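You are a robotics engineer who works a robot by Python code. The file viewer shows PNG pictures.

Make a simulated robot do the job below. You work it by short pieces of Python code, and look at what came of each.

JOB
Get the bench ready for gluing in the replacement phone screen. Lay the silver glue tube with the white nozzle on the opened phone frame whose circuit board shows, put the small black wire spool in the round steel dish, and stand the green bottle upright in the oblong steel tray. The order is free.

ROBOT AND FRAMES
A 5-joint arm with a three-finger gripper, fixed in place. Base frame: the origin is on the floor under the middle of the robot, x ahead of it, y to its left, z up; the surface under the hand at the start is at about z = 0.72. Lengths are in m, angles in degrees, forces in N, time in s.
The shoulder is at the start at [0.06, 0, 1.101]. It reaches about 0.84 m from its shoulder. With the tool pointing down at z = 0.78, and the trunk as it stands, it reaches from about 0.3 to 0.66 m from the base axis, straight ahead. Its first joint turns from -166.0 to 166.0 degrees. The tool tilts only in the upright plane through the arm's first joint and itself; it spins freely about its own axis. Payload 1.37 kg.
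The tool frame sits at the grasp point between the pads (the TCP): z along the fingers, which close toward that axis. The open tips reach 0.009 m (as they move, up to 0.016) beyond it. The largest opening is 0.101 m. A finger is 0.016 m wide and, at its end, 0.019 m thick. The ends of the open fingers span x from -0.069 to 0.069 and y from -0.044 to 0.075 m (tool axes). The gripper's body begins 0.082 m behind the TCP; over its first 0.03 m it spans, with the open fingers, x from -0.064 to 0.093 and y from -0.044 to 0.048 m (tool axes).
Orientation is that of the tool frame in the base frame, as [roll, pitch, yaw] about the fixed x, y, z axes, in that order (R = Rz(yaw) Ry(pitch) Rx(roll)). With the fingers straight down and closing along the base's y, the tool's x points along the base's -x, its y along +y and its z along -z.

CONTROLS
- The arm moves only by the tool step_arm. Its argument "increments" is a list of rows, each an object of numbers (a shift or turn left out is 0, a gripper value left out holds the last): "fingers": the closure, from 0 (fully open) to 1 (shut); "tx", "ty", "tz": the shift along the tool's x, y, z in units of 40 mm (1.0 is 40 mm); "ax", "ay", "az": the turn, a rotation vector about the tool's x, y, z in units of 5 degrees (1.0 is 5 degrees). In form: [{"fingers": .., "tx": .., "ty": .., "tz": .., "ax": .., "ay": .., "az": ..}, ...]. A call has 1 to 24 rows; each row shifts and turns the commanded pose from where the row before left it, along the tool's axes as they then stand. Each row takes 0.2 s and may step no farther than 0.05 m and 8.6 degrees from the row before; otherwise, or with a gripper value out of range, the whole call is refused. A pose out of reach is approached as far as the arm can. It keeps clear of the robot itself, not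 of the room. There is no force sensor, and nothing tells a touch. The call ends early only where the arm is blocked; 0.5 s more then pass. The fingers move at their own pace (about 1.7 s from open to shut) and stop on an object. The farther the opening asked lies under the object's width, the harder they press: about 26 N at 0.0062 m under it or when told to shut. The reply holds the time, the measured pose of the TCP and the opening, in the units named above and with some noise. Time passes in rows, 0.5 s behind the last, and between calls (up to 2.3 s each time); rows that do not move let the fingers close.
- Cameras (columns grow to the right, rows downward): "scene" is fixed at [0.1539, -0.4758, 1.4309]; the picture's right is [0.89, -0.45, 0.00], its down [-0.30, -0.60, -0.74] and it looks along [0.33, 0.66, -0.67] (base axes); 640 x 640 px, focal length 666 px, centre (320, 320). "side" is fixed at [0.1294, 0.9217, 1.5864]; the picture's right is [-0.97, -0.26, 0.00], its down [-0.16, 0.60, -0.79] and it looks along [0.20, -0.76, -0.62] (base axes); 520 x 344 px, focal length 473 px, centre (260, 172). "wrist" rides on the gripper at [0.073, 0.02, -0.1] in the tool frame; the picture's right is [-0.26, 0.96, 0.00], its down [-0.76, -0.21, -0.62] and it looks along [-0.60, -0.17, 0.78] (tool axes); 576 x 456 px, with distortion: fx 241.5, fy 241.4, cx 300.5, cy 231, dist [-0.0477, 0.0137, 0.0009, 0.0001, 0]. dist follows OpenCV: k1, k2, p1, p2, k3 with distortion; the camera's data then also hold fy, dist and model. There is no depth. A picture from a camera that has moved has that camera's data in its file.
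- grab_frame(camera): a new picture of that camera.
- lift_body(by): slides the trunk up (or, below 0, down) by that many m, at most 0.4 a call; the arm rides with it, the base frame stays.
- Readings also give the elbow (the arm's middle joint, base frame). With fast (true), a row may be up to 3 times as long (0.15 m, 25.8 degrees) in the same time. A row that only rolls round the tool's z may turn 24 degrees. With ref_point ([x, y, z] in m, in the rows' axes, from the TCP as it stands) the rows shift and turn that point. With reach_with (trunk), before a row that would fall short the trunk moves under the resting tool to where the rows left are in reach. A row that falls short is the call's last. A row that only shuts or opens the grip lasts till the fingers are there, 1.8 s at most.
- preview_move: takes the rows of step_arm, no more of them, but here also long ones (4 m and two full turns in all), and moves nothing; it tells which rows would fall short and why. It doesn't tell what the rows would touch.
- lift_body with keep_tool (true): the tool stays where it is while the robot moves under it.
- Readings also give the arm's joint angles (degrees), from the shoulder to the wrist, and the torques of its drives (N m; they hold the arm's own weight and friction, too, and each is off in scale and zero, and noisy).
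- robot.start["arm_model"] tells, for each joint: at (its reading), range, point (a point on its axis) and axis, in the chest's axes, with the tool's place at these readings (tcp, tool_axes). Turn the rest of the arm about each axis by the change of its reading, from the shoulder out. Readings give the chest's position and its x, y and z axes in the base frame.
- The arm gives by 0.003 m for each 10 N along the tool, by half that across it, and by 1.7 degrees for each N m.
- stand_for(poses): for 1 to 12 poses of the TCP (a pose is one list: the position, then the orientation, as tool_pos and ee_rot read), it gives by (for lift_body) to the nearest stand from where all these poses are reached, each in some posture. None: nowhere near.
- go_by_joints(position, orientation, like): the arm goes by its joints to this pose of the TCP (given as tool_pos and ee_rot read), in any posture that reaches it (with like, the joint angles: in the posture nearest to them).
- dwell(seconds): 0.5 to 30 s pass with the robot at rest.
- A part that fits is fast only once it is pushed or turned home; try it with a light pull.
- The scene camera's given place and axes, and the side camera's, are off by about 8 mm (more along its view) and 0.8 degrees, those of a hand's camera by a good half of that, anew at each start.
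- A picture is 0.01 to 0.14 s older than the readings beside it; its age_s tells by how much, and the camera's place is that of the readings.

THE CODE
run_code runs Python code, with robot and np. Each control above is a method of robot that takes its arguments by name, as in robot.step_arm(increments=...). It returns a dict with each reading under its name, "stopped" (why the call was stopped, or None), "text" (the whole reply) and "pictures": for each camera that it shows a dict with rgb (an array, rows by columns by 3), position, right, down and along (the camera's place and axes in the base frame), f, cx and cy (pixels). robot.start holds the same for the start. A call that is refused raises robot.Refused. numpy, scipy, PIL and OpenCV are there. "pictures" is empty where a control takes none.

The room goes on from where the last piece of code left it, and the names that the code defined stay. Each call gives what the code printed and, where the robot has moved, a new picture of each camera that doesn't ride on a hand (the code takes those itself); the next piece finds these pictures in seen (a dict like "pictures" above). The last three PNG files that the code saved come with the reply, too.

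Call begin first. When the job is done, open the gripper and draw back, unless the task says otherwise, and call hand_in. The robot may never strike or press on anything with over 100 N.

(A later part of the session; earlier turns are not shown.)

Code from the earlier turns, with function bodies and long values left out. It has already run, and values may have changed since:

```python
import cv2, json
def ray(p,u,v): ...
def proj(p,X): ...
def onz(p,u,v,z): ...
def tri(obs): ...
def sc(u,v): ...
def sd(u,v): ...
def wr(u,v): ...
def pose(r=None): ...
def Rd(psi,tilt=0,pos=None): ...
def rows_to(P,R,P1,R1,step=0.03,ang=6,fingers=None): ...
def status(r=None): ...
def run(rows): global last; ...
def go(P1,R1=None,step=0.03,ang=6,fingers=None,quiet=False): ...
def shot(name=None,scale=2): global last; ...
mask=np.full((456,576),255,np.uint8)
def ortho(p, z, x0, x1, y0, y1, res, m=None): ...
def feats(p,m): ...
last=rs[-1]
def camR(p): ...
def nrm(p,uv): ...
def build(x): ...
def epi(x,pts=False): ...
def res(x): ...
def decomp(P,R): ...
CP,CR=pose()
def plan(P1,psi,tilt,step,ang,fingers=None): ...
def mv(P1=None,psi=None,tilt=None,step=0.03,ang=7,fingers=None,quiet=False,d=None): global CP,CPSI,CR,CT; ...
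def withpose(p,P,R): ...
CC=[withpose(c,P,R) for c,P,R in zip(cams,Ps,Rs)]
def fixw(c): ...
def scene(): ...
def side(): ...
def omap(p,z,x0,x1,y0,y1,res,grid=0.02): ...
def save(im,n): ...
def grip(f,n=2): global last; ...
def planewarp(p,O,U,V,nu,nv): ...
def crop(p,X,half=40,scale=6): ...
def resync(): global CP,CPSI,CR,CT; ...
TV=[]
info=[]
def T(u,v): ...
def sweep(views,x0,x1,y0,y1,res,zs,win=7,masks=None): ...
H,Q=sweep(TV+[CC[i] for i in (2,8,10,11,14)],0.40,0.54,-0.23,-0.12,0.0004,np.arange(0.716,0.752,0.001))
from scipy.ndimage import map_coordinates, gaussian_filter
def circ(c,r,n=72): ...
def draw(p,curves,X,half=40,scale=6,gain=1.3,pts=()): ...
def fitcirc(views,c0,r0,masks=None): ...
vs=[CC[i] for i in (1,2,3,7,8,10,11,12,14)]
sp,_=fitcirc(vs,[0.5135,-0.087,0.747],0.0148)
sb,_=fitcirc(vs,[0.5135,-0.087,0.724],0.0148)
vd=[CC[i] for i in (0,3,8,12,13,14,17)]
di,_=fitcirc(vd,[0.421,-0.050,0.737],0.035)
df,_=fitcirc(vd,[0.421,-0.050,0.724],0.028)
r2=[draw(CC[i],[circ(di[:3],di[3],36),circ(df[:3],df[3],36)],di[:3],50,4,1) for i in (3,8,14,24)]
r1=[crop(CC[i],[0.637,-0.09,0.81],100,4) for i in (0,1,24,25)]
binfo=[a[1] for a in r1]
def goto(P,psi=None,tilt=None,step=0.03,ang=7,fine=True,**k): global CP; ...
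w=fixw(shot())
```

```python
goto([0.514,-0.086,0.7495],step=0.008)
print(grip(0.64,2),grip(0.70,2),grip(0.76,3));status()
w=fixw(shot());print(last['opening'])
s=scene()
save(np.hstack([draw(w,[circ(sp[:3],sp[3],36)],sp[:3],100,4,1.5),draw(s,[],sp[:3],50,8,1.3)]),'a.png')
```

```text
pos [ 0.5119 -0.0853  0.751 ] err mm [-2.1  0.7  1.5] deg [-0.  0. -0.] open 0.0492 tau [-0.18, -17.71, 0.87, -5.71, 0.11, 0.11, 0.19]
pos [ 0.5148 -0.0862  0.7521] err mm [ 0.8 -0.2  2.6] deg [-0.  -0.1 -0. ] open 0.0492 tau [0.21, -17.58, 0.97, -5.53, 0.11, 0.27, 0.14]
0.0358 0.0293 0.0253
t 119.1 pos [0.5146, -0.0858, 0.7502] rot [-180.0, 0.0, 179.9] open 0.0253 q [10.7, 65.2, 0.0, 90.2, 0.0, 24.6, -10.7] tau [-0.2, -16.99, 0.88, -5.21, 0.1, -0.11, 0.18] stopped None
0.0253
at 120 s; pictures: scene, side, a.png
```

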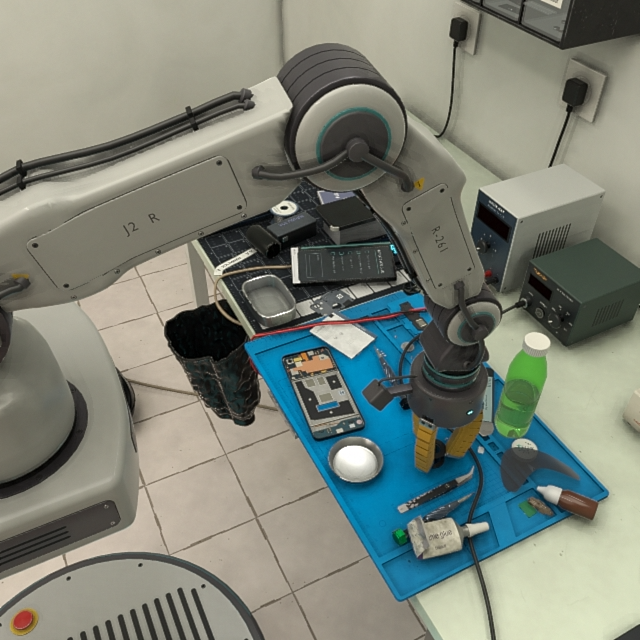

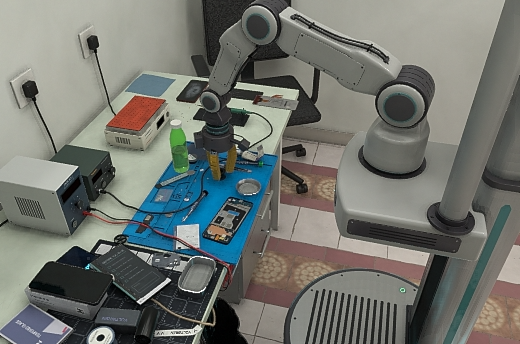

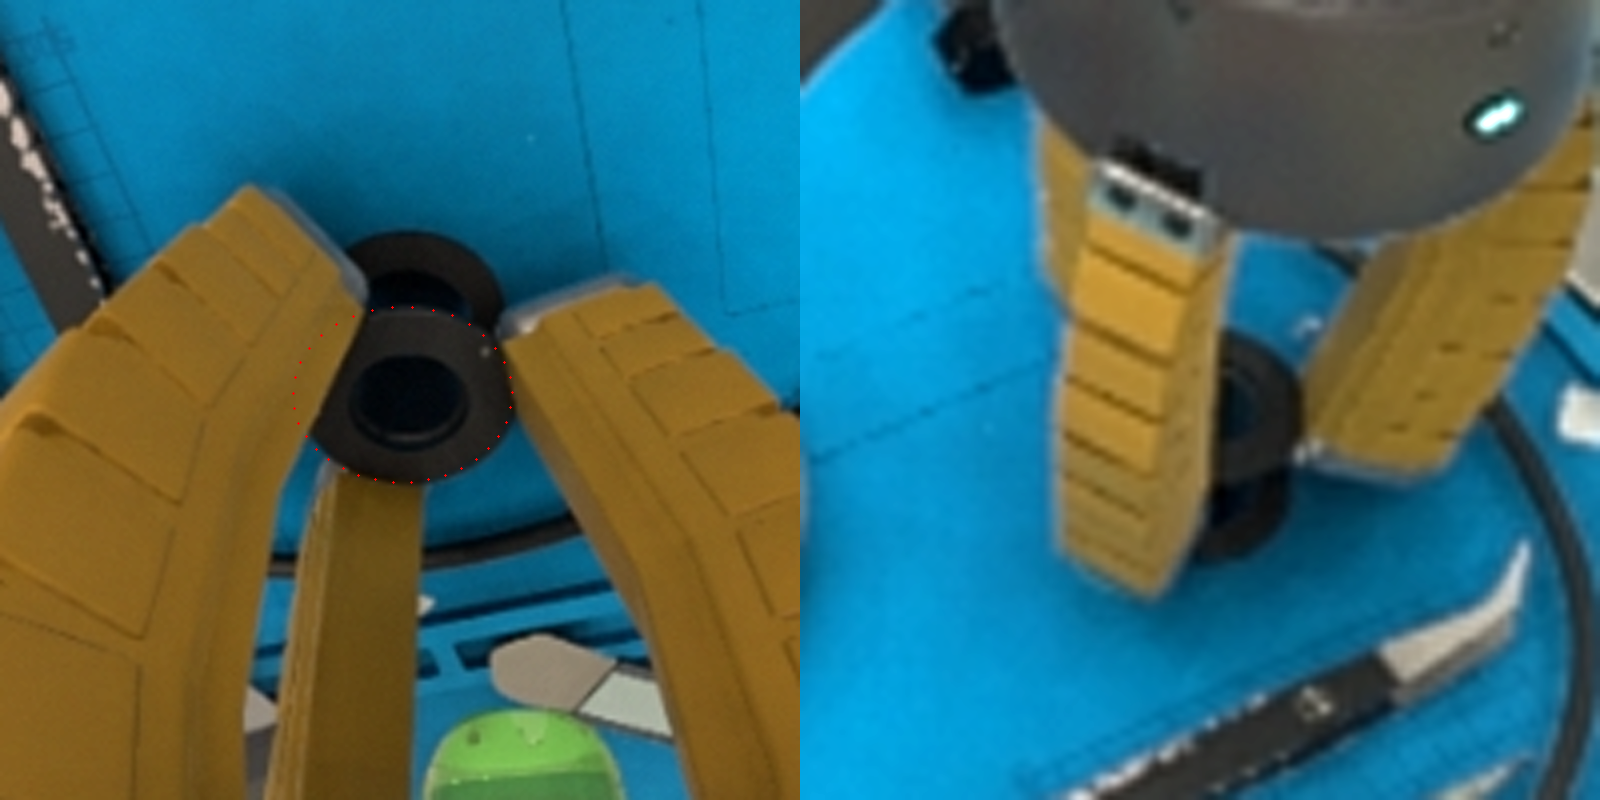

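```python
print(grip(0.80,3));status()
zpick=pose()[0][2]
resync()
mv(d=[0,0,0.04],step=0.012)
w=fixw(shot());print(last['opening'])
a=draw(w,[],w['tp'],100,4,1.5)
goto([0.420,-0.050,0.785],step=0.02)
w=fixw(shot());print(last['opening'])
s=scene()
save(np.hstack([a,draw(w,[circ(di[:3],di[3],36),circ(w['tp']+[0,0,-0.0047],0.015,36)],w['tp'],100,4,1.)]),'a.png')
save(draw(s,[],w['tp'],50,8,1.3),'b.png')
```

```text
0.0231
t 120.6 pos [0.5144, -0.0856, 0.7513] rot [-180.0, 0.1, 179.9] open 0.0231 q [10.7, 65.1, 0.0, 90.4, 0.0, 24.5, -10.7] tau [-0.5, -16.1, 0.97, -4.22, 0.12, 0.34, 0.18] stopped None
pos [ 0.5145 -0.0866  0.7906] err mm [ 0.1 -1.  -0.7] deg [0.  0.1 0. ] open 0.0231 tau [0.26, -17.59, 0.92, -6.18, 0.1, 0.24, 0.15]
0.0231
pos [ 0.4208 -0.0492  0.7853] err mm [0.8 0.8 0.3] deg [0.  0.1 0. ] open 0.0231 tau [0.19, -14.95, 0.9, -3.85, 0.08, 0.29, 0.17]
0.0231
at 125 s; pictures: scene, side, a.png, b.png
```

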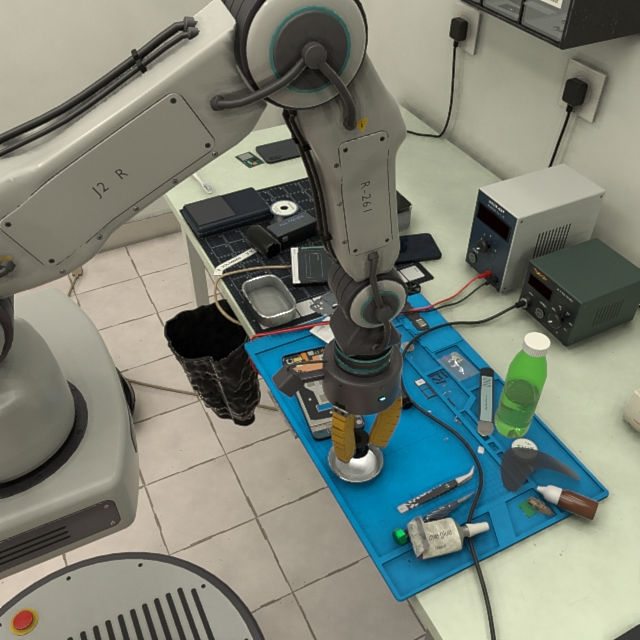

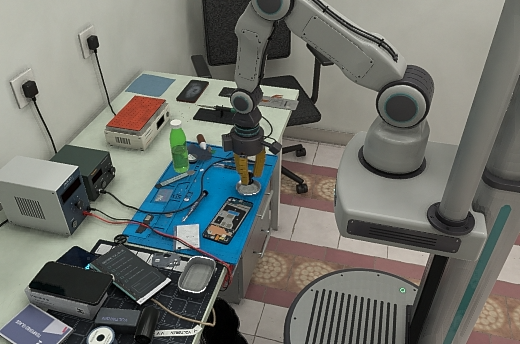

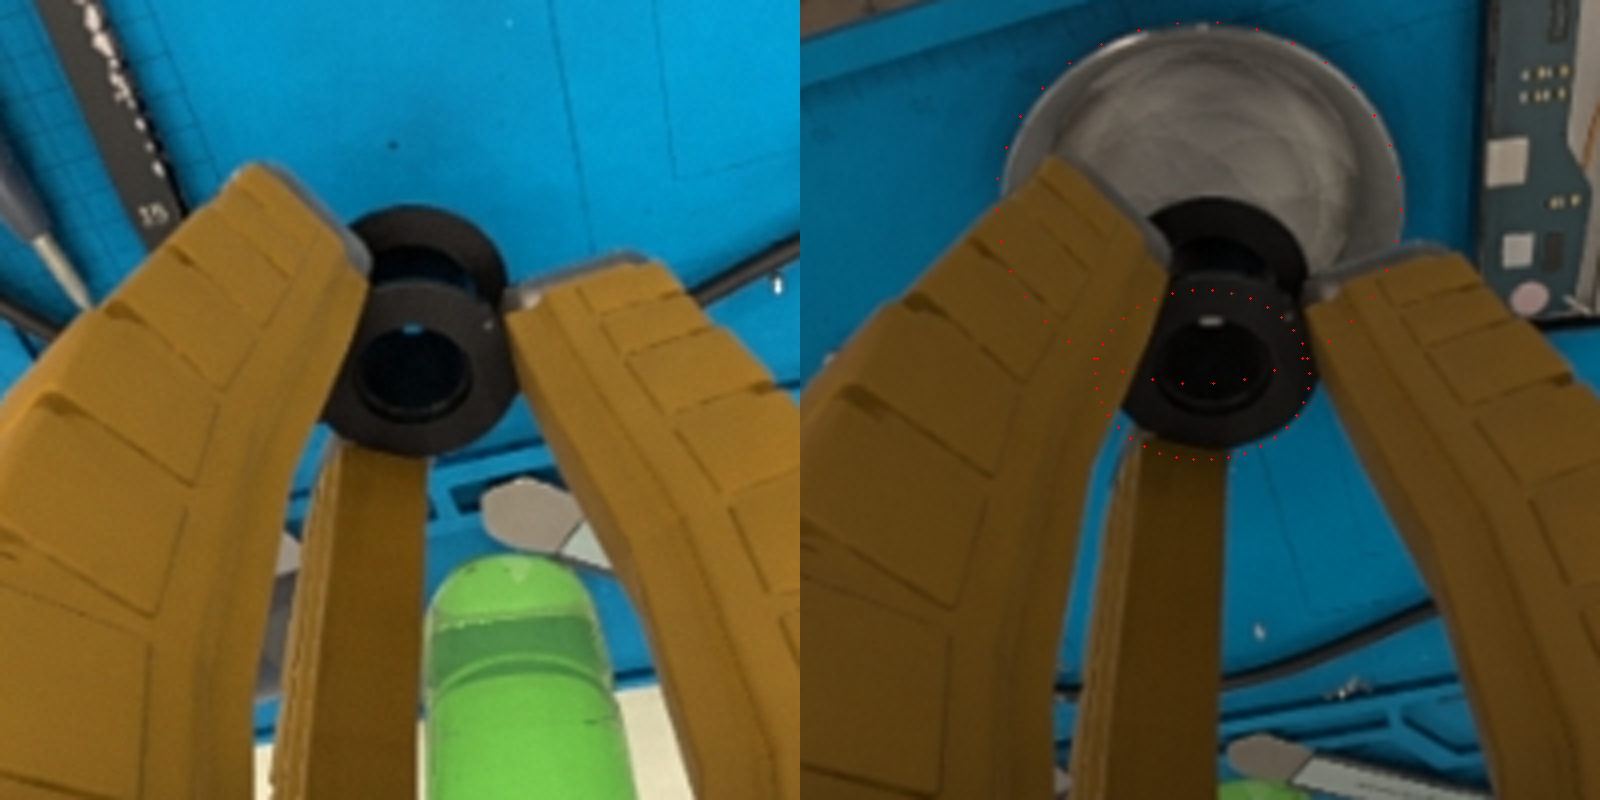

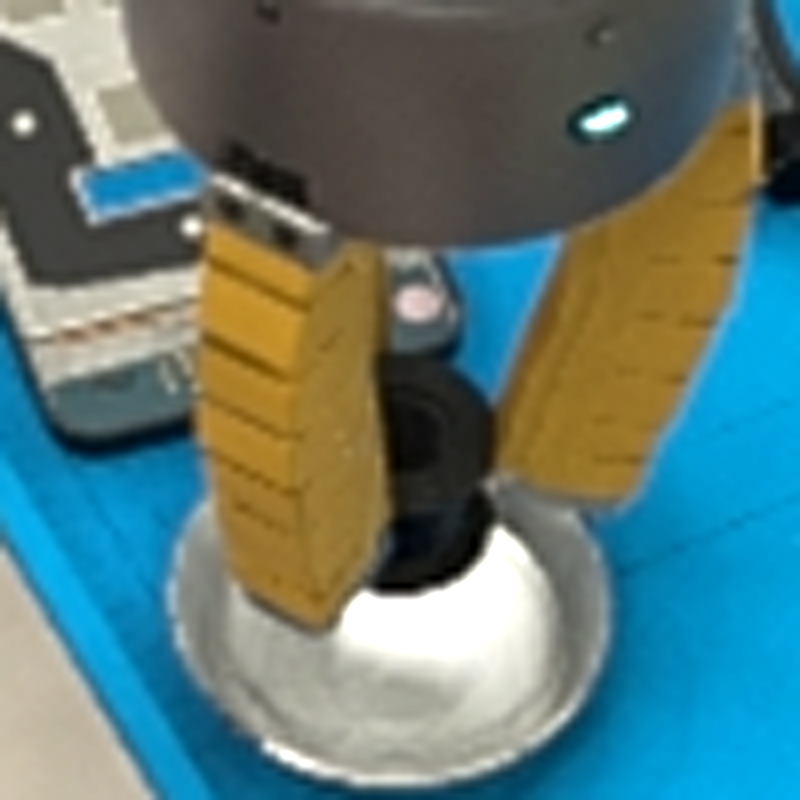

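```python
goto([0.420,-0.050,0.762],step=0.01,fine=False)
goto([0.420,-0.050,0.7535],step=0.005,fine=False)
w=fixw(shot());status()
a=draw(w,[circ(di[:3],di[3],36)],w['tp'],100,4,1.2)
print(grip(0.72,2),grip(0.63,3))
w=fixw(shot());status()
b=draw(w,[circ(di[:3],di[3],36)],w['tp'],100,4,1.2)
mv(d=[0,0,0.03],step=0.01);mv(d=[0,0,0.05])
w=fixw(shot())
save(np.hstack([a,b]),'a.png')
save(np.hstack([draw(w,[circ(di[:3],di[3],36)],di[:3],100,4,1.2),draw(scene(),[],di[:3],50,8,1.)]),'b.png')
```

```text
pos [ 0.4198 -0.0502  0.7605] err mm [-0.2 -0.2 -1.5] deg [0.  0.1 0. ] open 0.0231 tau [0.28, -15.53, 0.85, -3.06, 0.1, 0.03, 0.15]
pos [ 0.4209 -0.0515  0.7552] err mm [ 0.9 -1.5  1.7] deg [0.  0.2 0. ] open 0.0237 tau [-0.17, -13.38, 0.99, -3.5, 0.1, -0.29, 0.19]
t 126.6 pos [0.4209, -0.0515, 0.7551] rot [-180.0, 0.0, 179.9] open 0.0237 q [8.1, 58.2, 0.0, 116.5, 0.0, 5.3, -8.0] tau [-0.38, -13.8, 0.93, -2.8, 0.11, -0.19, 0.19] stopped None
0.028 0.0362
t 129.1 pos [0.4215, -0.0497, 0.7524] rot [-180.0, 0.0, 179.9] open 0.0362 q [8.0, 58.5, 0.0, 116.5, 0.0, 5.0, -7.9] tau [0.1, -15.68, 1.01, -2.99, 0.13, 0.16, 0.17] stopped None
pos [ 0.4194 -0.0511  0.7834] err mm [-1.3  0.1 -1.5] deg [0.  0.1 0. ] open 0.0362 tau [0.34, -15.66, 0.95, -3.19, 0.1, 0.05, 0.14]
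pos [ 0.4193 -0.048   0.832 ] err mm [-1.4  3.2 -2.9] deg [ 0. -0.  0.] open 0.0362 tau [-0.06, -14.33, 0.93, -4.53, 0.1, 0.25, 0.19]
at 132 s; pictures: scene, side, a.png, b.png
```

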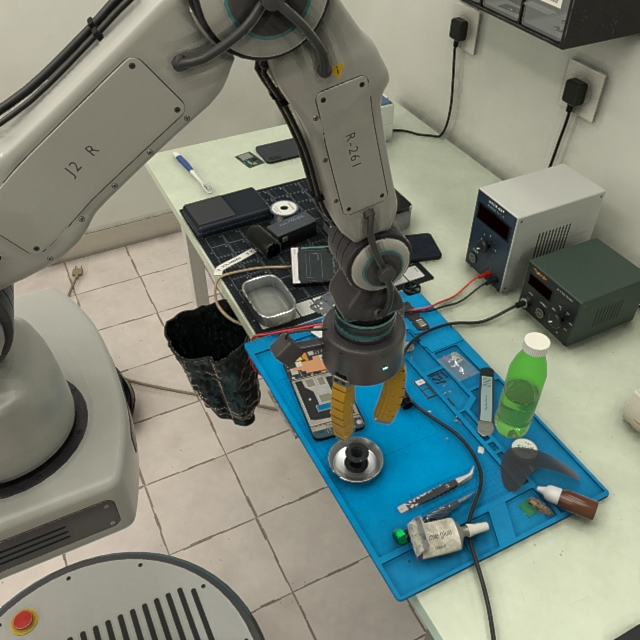

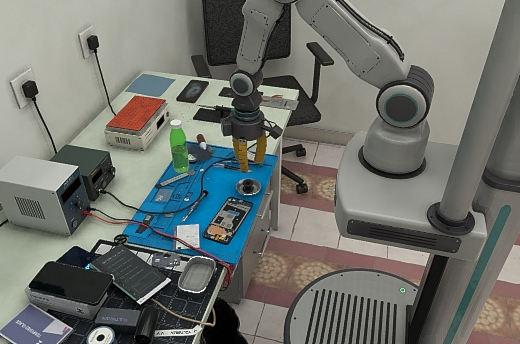

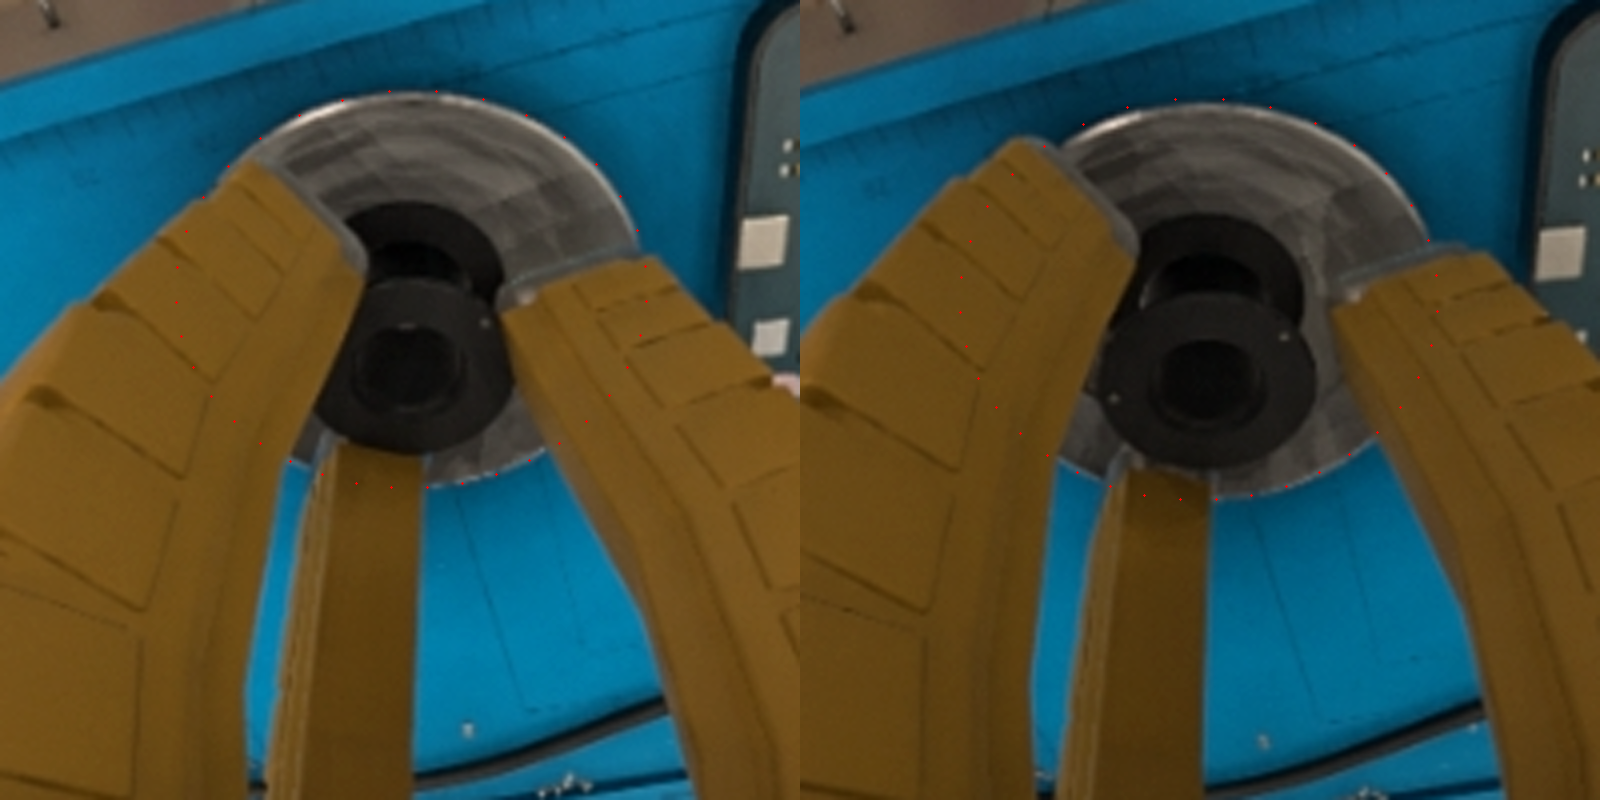

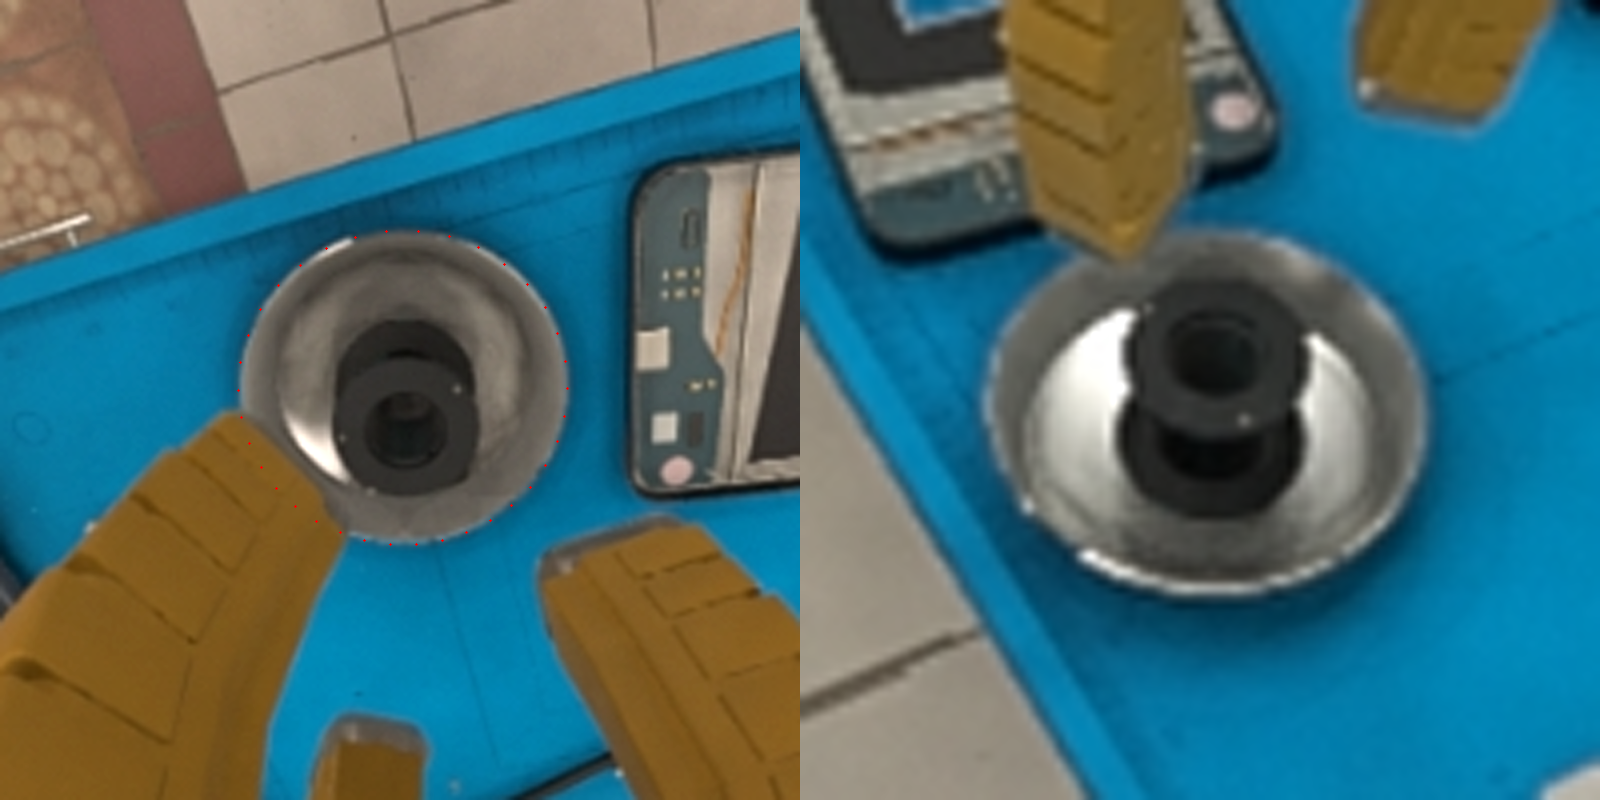

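```python
resync();grip(0)
TW=[]
goto([0.40,-0.17,0.83],0,0,fine=False,quiet=True);goto([0.40,-0.17,0.815],0,0,fine=False); TW.append(fixw(shot()))
goto([0.395,-0.20,0.815],-10,0,fine=False); TW.append(fixw(shot()))
goto([0.414,-0.215,0.815],92,0,fine=False); TW.append(fixw(shot()))
goto([0.426,-0.16,0.815],-88,0,fine=False); TW.append(fixw(shot()))
tl=[];info2=[]
for c in TW:
    im,inf=crop(c,[0.425,-0.188,0.758],60,6);tl.append(np.clip(im*1.3,0,255).astype('u1'));info2.append(inf)
save(np.vstack([np.hstack(tl[:2]),np.hstack(tl[2:])]),'a.png');print(info2)
```

```text
pos [ 0.4001 -0.1726  0.8157] err mm [ 0.1 -2.6  0.7] deg [-0.  0. -0.] open 0.0991 tau [0.03, -15.87, 1.0, -4.11, 0.12, 0.03, 0.18]
pos [ 0.3963 -0.1987  0.8152] err mm [1.3 1.3 0.2] deg [-0.   0.  -0.1] open 0.0991 tau [0.12, -15.5, 0.94, -4.06, 0.12, 0.03, 0.14]
pos [ 0.4129 -0.2149  0.8152] err mm [-1.1  0.1  0.2] deg [-0.2 -0.2 -0.1] open 0.0991 tau [-0.25, -16.46, 0.88, -5.05, 0.12, 0.23, 0.2]
pos [ 0.4275 -0.1606  0.8144] err mm [ 1.5 -0.6 -0.6] deg [-0.1 -0.2 -0.3] open 0.0991 tau [-0.26, -16.33, 0.93, -4.59, 0.1, 0.05, 0.16]
[(np.int64(233), np.int64(156), 6), (np.int64(272), np.int64(149), 6), (np.int64(238), np.int64(156), 6), (np.int64(249), np.int64(156), 6)]
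at 147 s; pictures: scene, side, a.png
```

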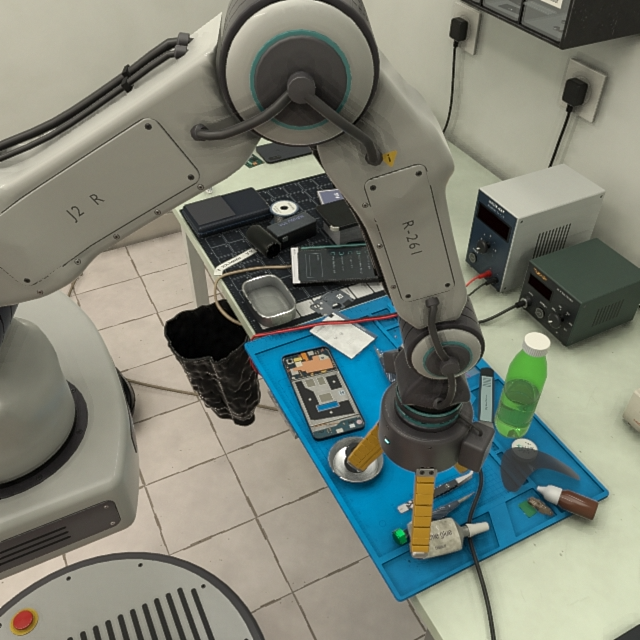

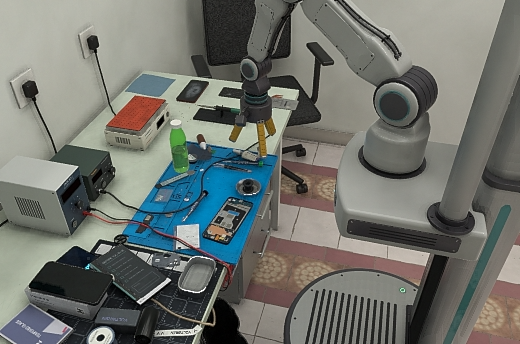

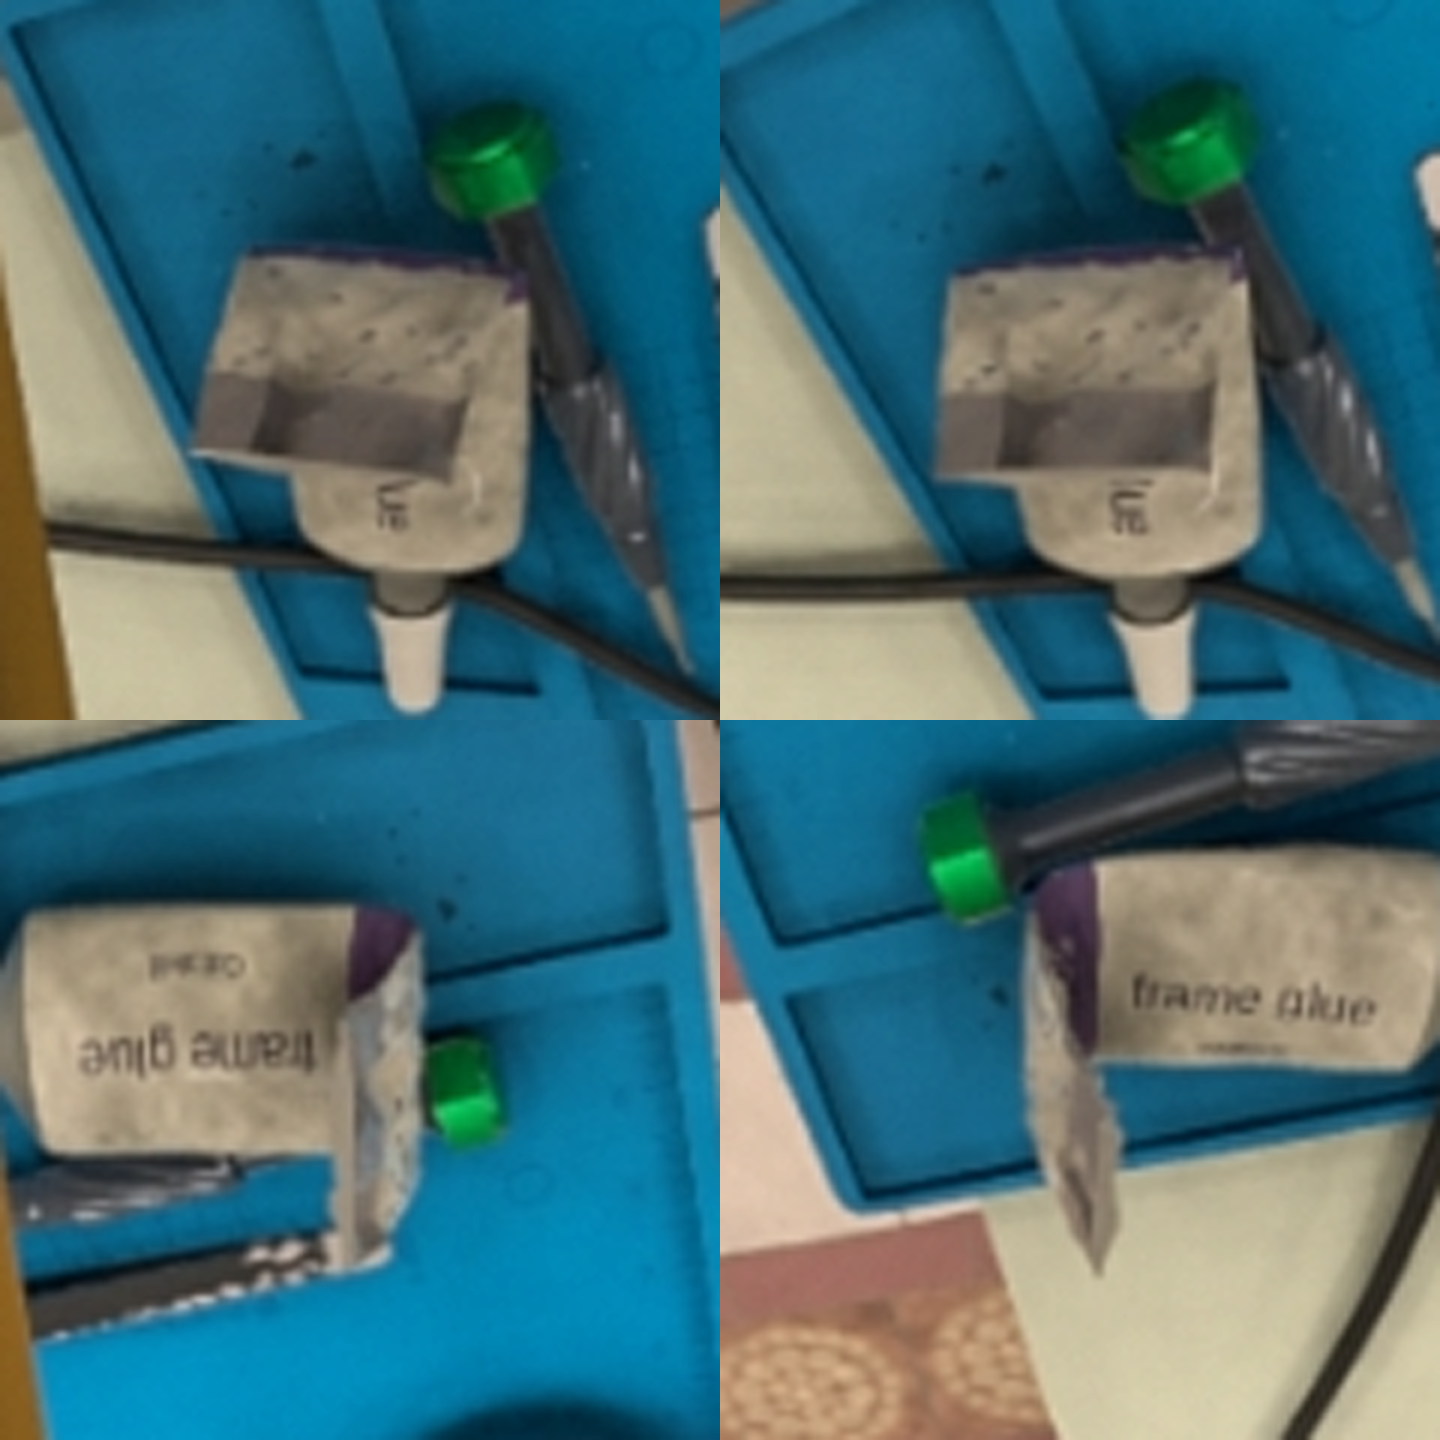

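```python
ang=np.radians(-12.5);eA=np.array([np.cos(ang),np.sin(ang),0]);eL=np.array([-np.sin(ang),np.cos(ang),0]);eZ=np.array([0,0,1.])
O=np.array([0.42,-0.186,0])
def sweep2(views,O,U,V,N,nu,nv,ds,win=5):
    C=[]
    for d in ds:
        L=[]
        for c in views:
            g=planewarp(c,O+N*d,U,V,nu,nv).astype('f4').mean(2)
            g=g-cv2.GaussianBlur(g,(0,0),5);L.append(g/np.sqrt(cv2.GaussianBlur(g*g,(0,0),5)+2))
        C.append(np.mean([cv2.GaussianBlur(L[i]*L[j],(0,0),win) for i in range(len(L)) for j in range(i)],0))
    C=np.array(C);return np.array(ds)[C.argmax(0)],C.max(0)
Hh,Q=sweep2([TW[0],TW[1],TV[0]],O+eL*0.026+eZ*0.786,-eL*0.00025,-eZ*0.00025,eA,220,230,np.arange(-0.012,0.016,0.0005))
print('lat  ',' '.join('%4d'%round(26-j*.25) for j in range(0,220,16)))
for i in range(8,230,12):
    print('%.3f'%(0.786-i*.00025),' '.join('%4.1f'%(Hh[i,j]*1000) if Q[i,j]>0.3 else '   .' for j in range(0,220,16)))
def T2(u,v):
    k=(u>=720)+2*(v>=720);u0,v0,s=info2[k]
    return (TW[k],u0+(u%720+.5)/s-.5,v0+(v%720+.5)/s-.5)
for n,o in dict(topR=[T2(191,454),T2(935,478),T2(1099,1277),T(186,268)],topL=[T2(452,483),T2(1210,480),T2(336,1275),T(402,275)],
  kinkR=[T2(210,371),T2(941,395),T(203,215)],kinkL=[T2(470,396),T2(1216,387),T2(388,1240),T(420,227)],
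  botR=[T2(240,254),T2(950,276),T2(412,925),T(225,150)],botL=[T2(520,275),T2(1240,255),T2(1030,905)]).items():
    X,e=tri(o);print(n,X,e,'a,l',((X-O)@eA).round(4),((X-O)@eL).round(4))
H,Q=sweep([CC[i] for i in (0,3,7,12,13,14,17,21,23)],0.38,0.50,-0.01,0.18,0.0005,np.arange(0.718,0.738,0.0005))
for i in range(0,H.shape[0],16):
    print('%.3f'%(0.50-i*.0005),' '.join('%4.1f'%((H[i,j]-.7)*1000) if Q[i,j]>0.2 else '   .' for j in range(0,H.shape[1],20)))
print('y    ',' '.join('%4d'%round(180-j*.5) for j in range(0,H.shape[1],20)))
save(omap(CC[13],0.726,0.36,0.52,-0.04,0.20,0.0002),'a.png')
```

```text
lat     26   22   18   14   10    6    2   -2   -6  -10  -14  -18  -22  -26
0.784 -5.0 -6.0    . -5.5  4.5  6.0    .  5.0  8.5 -7.5  1.0    .    .    .
0.781 -5.0    .    . -5.0  6.5  6.5  6.5  6.0  6.0 -4.0  3.5    .    .  9.0
0.778    . -7.5 -8.0  9.0 -3.5  7.0  6.5  6.5  6.5  6.0  6.0  7.0    . 11.5
0.775 -7.5 -5.5    . -8.0 -8.5 14.0 -9.5 11.0 -6.0  6.5  8.5  7.5  7.0    .
0.772 10.0 13.0  7.0 -11.5 -9.0 -8.0 13.5 13.5 -5.0 -9.5  9.5  8.5  7.5    .
0.769 10.5 14.0 -12.0 -10.5  3.5  3.5 14.0 15.5  5.0  2.0 -1.0 -11.5  7.0    .
0.766 -12.0 15.5    . -9.5  4.5 -5.5  3.0 -10.0 15.0  4.0 14.0 14.0  8.0    .
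0.763  9.5 15.5    .    .  7.5 -5.0    . -6.5  2.0  6.0  2.5  1.5  7.5 12.5
0.760 11.0 15.5 -9.0    .  9.5 -8.0    . -6.5  3.0  1.5  3.5  2.0    . 15.5
0.757 13.0 15.0 -7.0 -8.0  1.0 -1.0    . -4.0  1.0  0.0  7.0  2.5  4.0    .
0.754    . 15.5    .    .    .  0.5  0.0 -2.5    . 13.5  8.5  1.5  4.0    .
0.751 15.5  5.5 -2.0 -4.0 -2.5 -2.0 -1.5 -1.5 -12.0 -1.0    .  2.0    .    .
0.748  9.0  6.5 -1.5 -2.0 -1.5 -1.5 -2.5 -4.5    . -2.5 -5.5  5.0    .    .
0.745 10.0  7.5 -6.5 -12.0    . -1.5 -10.5 -2.5 -2.0 -2.5 -4.5 -1.0    .    .
0.742 12.0 -12.0 -6.0 -11.0 -9.0  3.0 -12.0 -2.0 -2.0 -3.0 -2.5    .    .    .
0.739 -1.5 -12.0 -5.5 -9.5 -8.0  4.0 -11.0    .  1.5    . -2.0 -8.0    .    .
0.736 -0.5 -11.0 -1.0 -8.0 -6.5  5.5 -9.5  4.0    .    .    .    .    .    .
0.733 -0.5  5.5  0.0    . -12.0 14.0 -8.5    .  5.0  5.5    . 15.5    .    .
0.730  0.0  6.5  0.0  5.5 -12.0  4.5 -9.0    .  6.0  5.5  5.0    .    .    .
topR [ 0.4225 -0.2084  0.7742] [0.0006, 0.0001, 0.0, 0.0005] a,l 0.0073 -0.0213
topL [ 0.4301 -0.1765  0.7822] [0.0009, 0.0008, 0.0009, 0.0008] a,l 0.0078 0.0115
kinkR [ 0.4185 -0.2057  0.7626] [0.0007, 0.0003, 0.0004] a,l 0.0028 -0.0195
kinkL [ 0.4254 -0.1725  0.7724] [0.0012, 0.0003, 0.0003, 0.001] a,l 0.0023 0.0143
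botR [ 0.4142 -0.202   0.7421] [0.001, 0.0005, 0.001, 0.0004] a,l -0.0022 -0.0169
botL [ 0.4231 -0.1647  0.7495] [0.0006, 0.0006, 0.0004] a,l -0.0016 0.0214
0.500 30.0 30.0 36.0 20.0 27.0 30.0 27.5    .    .    .    .    .    .    .    .    .    .    .    .
0.492 30.0 29.5 26.0 27.5 32.0 22.5    .    .    .    .    .    .    .    .    .    .    .    .    .
0.484 28.0 28.0 31.5 25.5 25.5 23.5 18.0    . 29.0 27.5 30.0    .    .    .    .    .    .    .    .
0.476 35.0    . 25.0 27.5 27.0 28.0 27.5 27.0 27.0 26.5 25.0 24.0    . 30.0 28.5 28.0 22.5    . 23.0
0.468 38.0    . 27.0 27.0 28.0    .    . 29.0 25.0 26.0 25.5 27.0 27.5 27.0 26.5 26.0 25.5    .    .
0.460 38.0    . 27.5 27.5 30.5    .    . 28.0 26.0 25.5 23.5 25.5 25.5 25.5 25.5 26.0 28.0 27.0 26.5
0.452 38.0    . 28.0 28.0 29.0    . 26.0 25.5 25.5 25.0 25.5    .    . 25.5    . 25.0 25.5 27.0 27.5
0.444 38.0    . 26.5 26.5 28.0    . 27.0 23.5 26.0 25.5    . 26.0 25.5 26.0    . 25.5 26.0 27.0 27.0
0.436 38.0 18.0 26.0 28.0 28.5    . 28.0 24.5 25.5    . 25.5 27.0 25.0 25.0 26.0 25.5 26.0 26.5 27.5
0.428 38.0 18.0 26.0 28.0 27.0 27.0 30.0 25.0 23.5 24.0 26.0 26.0 25.0 25.5 25.5 25.5 26.0 28.0 28.5
0.420 38.0 27.0 26.5 28.0 27.5 25.5 28.5 25.0 24.0 27.5    . 25.5 25.5 25.5    . 26.0 25.5 27.0 27.0
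0.412 38.0    . 26.0 27.0 27.0 28.5 26.5 26.0 27.0    .    .    .    .    . 24.5    . 26.0 26.5 26.0
0.404 38.0    . 18.0 18.0 18.0    . 26.0 26.0 26.0 26.0 26.5 26.0 26.0 26.5 25.5 26.0 26.5    .    .
0.396 38.0    .    .    .    . 22.5    . 22.5 30.0 21.0 22.5 24.5 26.0 26.5 27.0 28.5 26.0 26.5    .
0.388 23.5 21.5 23.5 22.0    . 22.5 22.5 22.0 22.5 23.0 22.5 23.0 24.0 24.5 21.5 23.0 24.0 26.0 23.5
y      180  170  160  150  140  130  120  110  100   90   80   70   60   50   40   30   20   10    0
at 147 s; pictures: a.png
```

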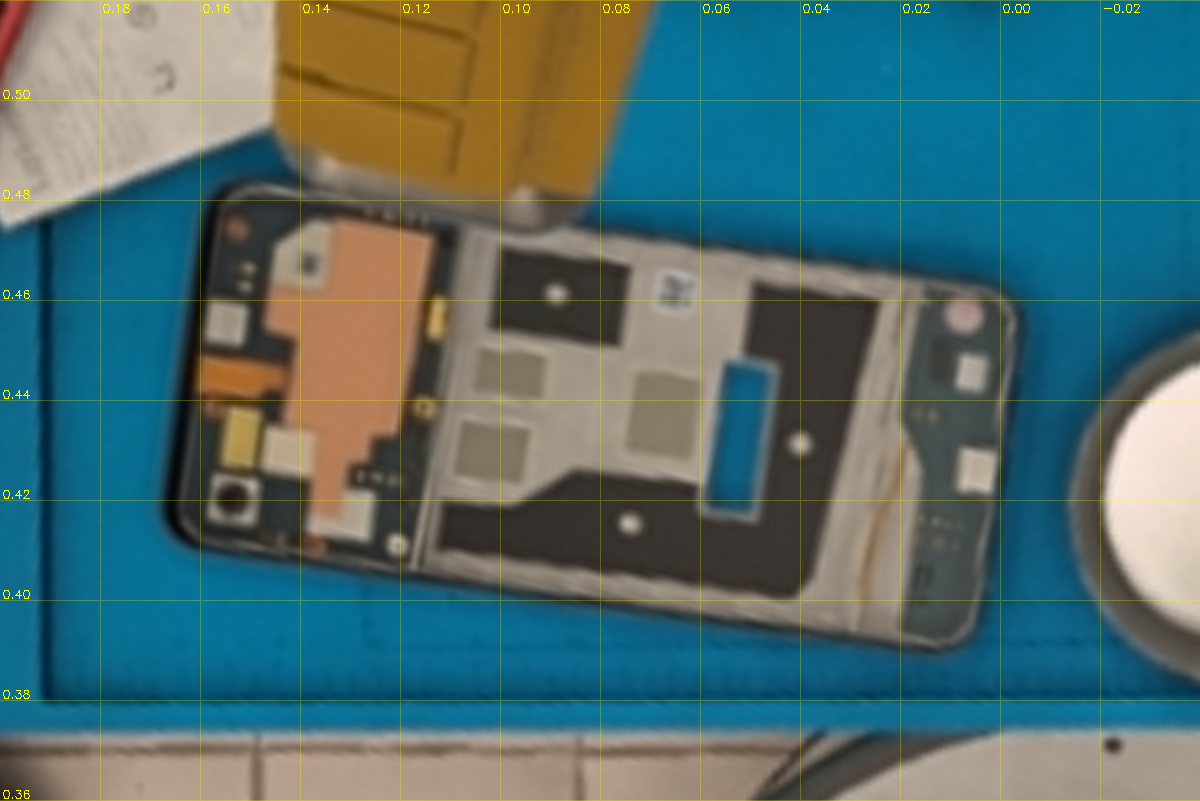

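```python
G=O+eA*(-0.0015)+eL*(-0.0017)
goto(G+eZ*0.812,-102.5,0,fingers=0.5)
goto(G+eZ*0.79,step=0.008,fine=False)
goto(G+eZ*0.768,step=0.008)
w=fixw(shot());status();s=scene()
key=np.array([[0.5119,-0.2026,0.7379],[0.4643,-0.1933,0.7457],[0.4225,-0.2084,0.7742],[0.4301,-0.1765,0.7822],[0.4185,-0.2057,0.7626],[0.4254,-0.1725,0.7724],[0.4142,-0.202,0.7421],[0.4231,-0.1647,0.7495],[0.4689,-0.2113,0.7358],[0.4776,-0.1754,0.7411]])
save(np.hstack([draw(w,[key],w['tp'],100,4,1.3),draw(s,[key],w['tp'],50,8,1.2)]),'a.png')
```

```text
pos [ 0.4168 -0.1881  0.8136] err mm [-1.4 -0.8  1.6] deg [-0.2 -0.3  0. ] open 0.0497 tau [0.08, -15.68, 0.99, -4.83, 0.11, 0.11, 0.12]
pos [ 0.4187 -0.1853  0.8116] err mm [ 0.5  2.  -0.4] deg [-0.  -0.2  0.1] open 0.0497 tau [-0.07, -15.73, 0.93, -5.02, 0.11, 0.21, 0.2]
pos [ 0.4185 -0.188   0.7897] err mm [ 0.3 -0.7 -0.3] deg [-0.2 -0.3  0.1] open 0.0497 tau [0.36, -16.31, 1.02, -4.0, 0.11, -0.01, 0.13]
pos [ 0.4188 -0.1856  0.7676] err mm [ 0.6  1.7 -0.4] deg [-0.  -0.2  0.1] open 0.0497 tau [-0.09, -16.33, 0.87, -4.1, 0.1, 0.0, 0.21]
pos [ 0.4187 -0.1876  0.7686] err mm [ 0.5 -0.3  0.6] deg [-0.2 -0.3  0.1] open 0.0497 tau [0.49, -16.34, 0.82, -4.02, 0.1, 0.1, 0.13]
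t 152.0 pos [0.4185, -0.1877, 0.7685] rot [179.8, 0.0, 77.6] open 0.0497 q [27.7, 58.2, 0.0, 107.6, 0.0, 14.0, 74.8] tau [0.14, -16.6, 0.99, -4.41, 0.11, 0.12, 0.17] stopped None
at 152 s; pictures: scene, side, a.png
```

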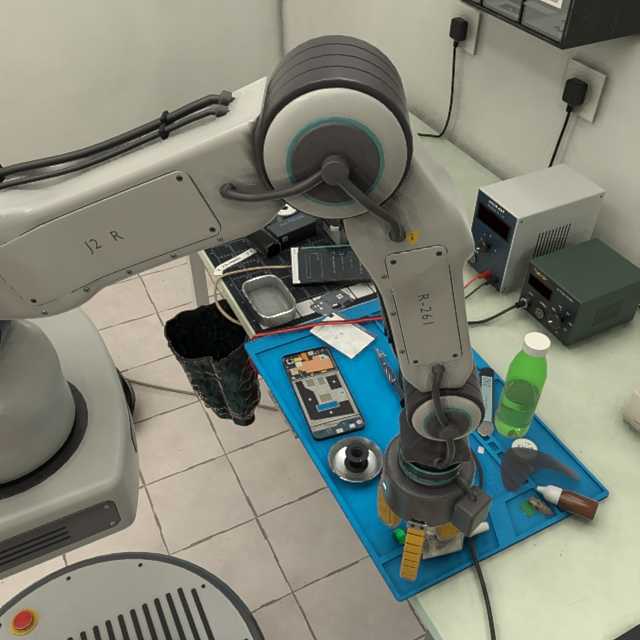

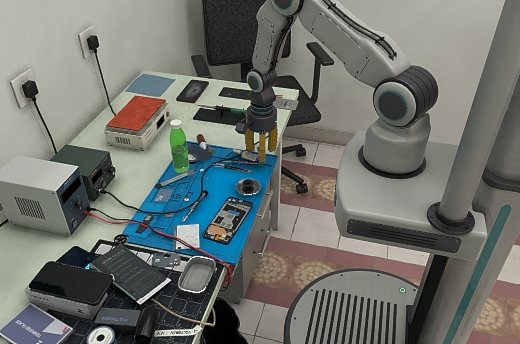

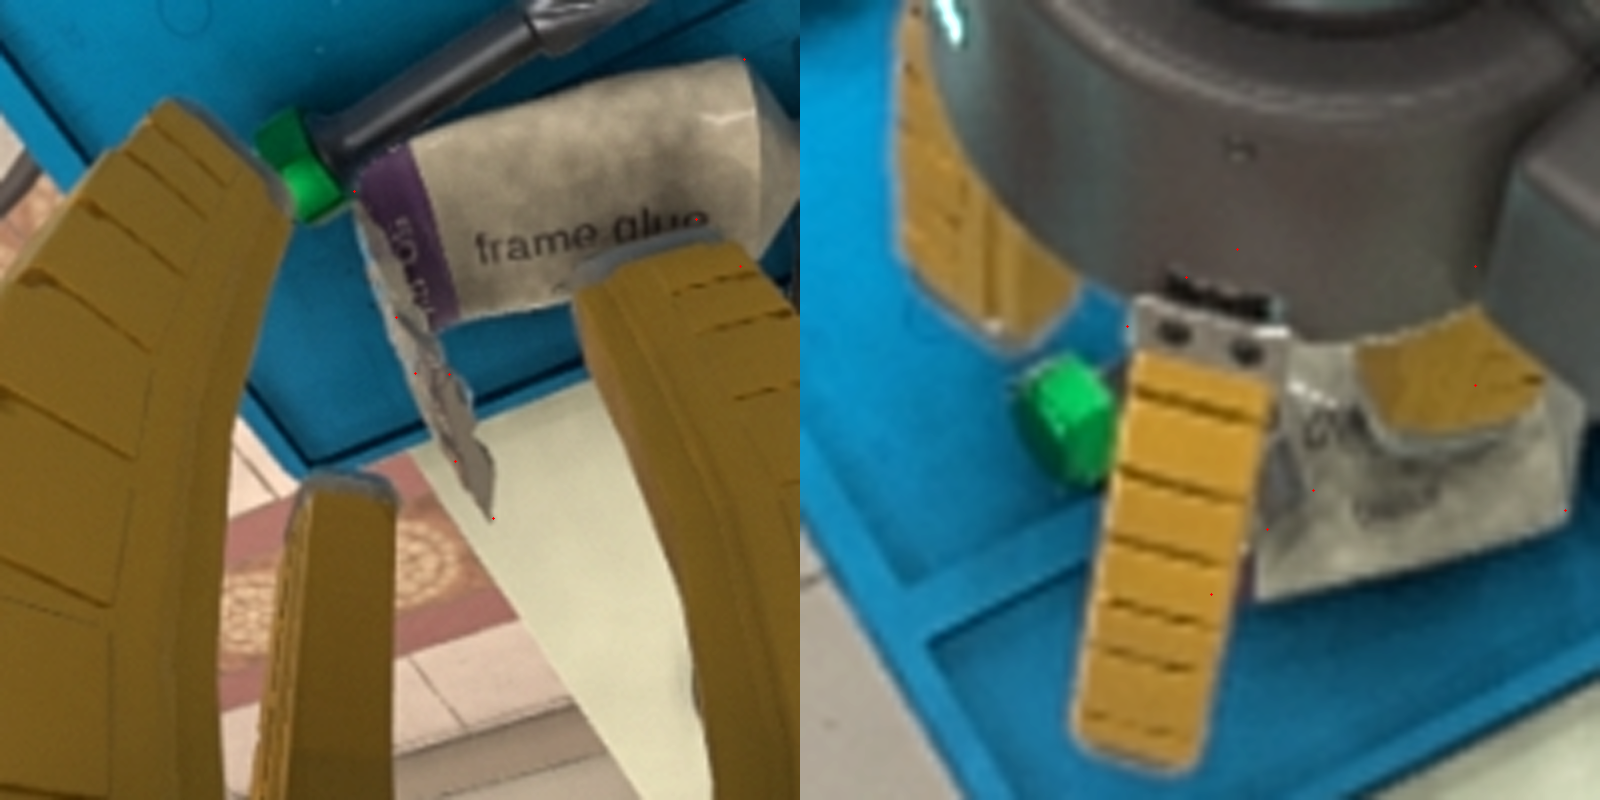

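```python
tl=[]
for f in [0.62,0.72,0.80,0.86]:
    o=grip(f,2);w=fixw(shot());print(f,last['opening'],0.099*(1-f),last['tool_pos'])
    tl.append(draw(w,[key],w['tp']+eA*0.02,90,4,1.3))
    if last['opening']-0.099*(1-f)>0.002:break
while len(tl)<4:tl.append(tl[0]*0)
save(np.vstack([np.hstack(tl[:2]),np.hstack(tl[2:])]),'a.png')
```

```text
0.62 0.0379 0.03762 [0.4168, -0.187, 0.7693]
0.72 0.0275 0.027720000000000005 [0.4178, -0.1885, 0.7691]
0.8 0.0198 0.019799999999999998 [0.4179, -0.1884, 0.769]
0.86 0.0135 0.013860000000000003 [0.4179, -0.1884, 0.7689]
at 159 s; pictures: scene, side, a.png
```

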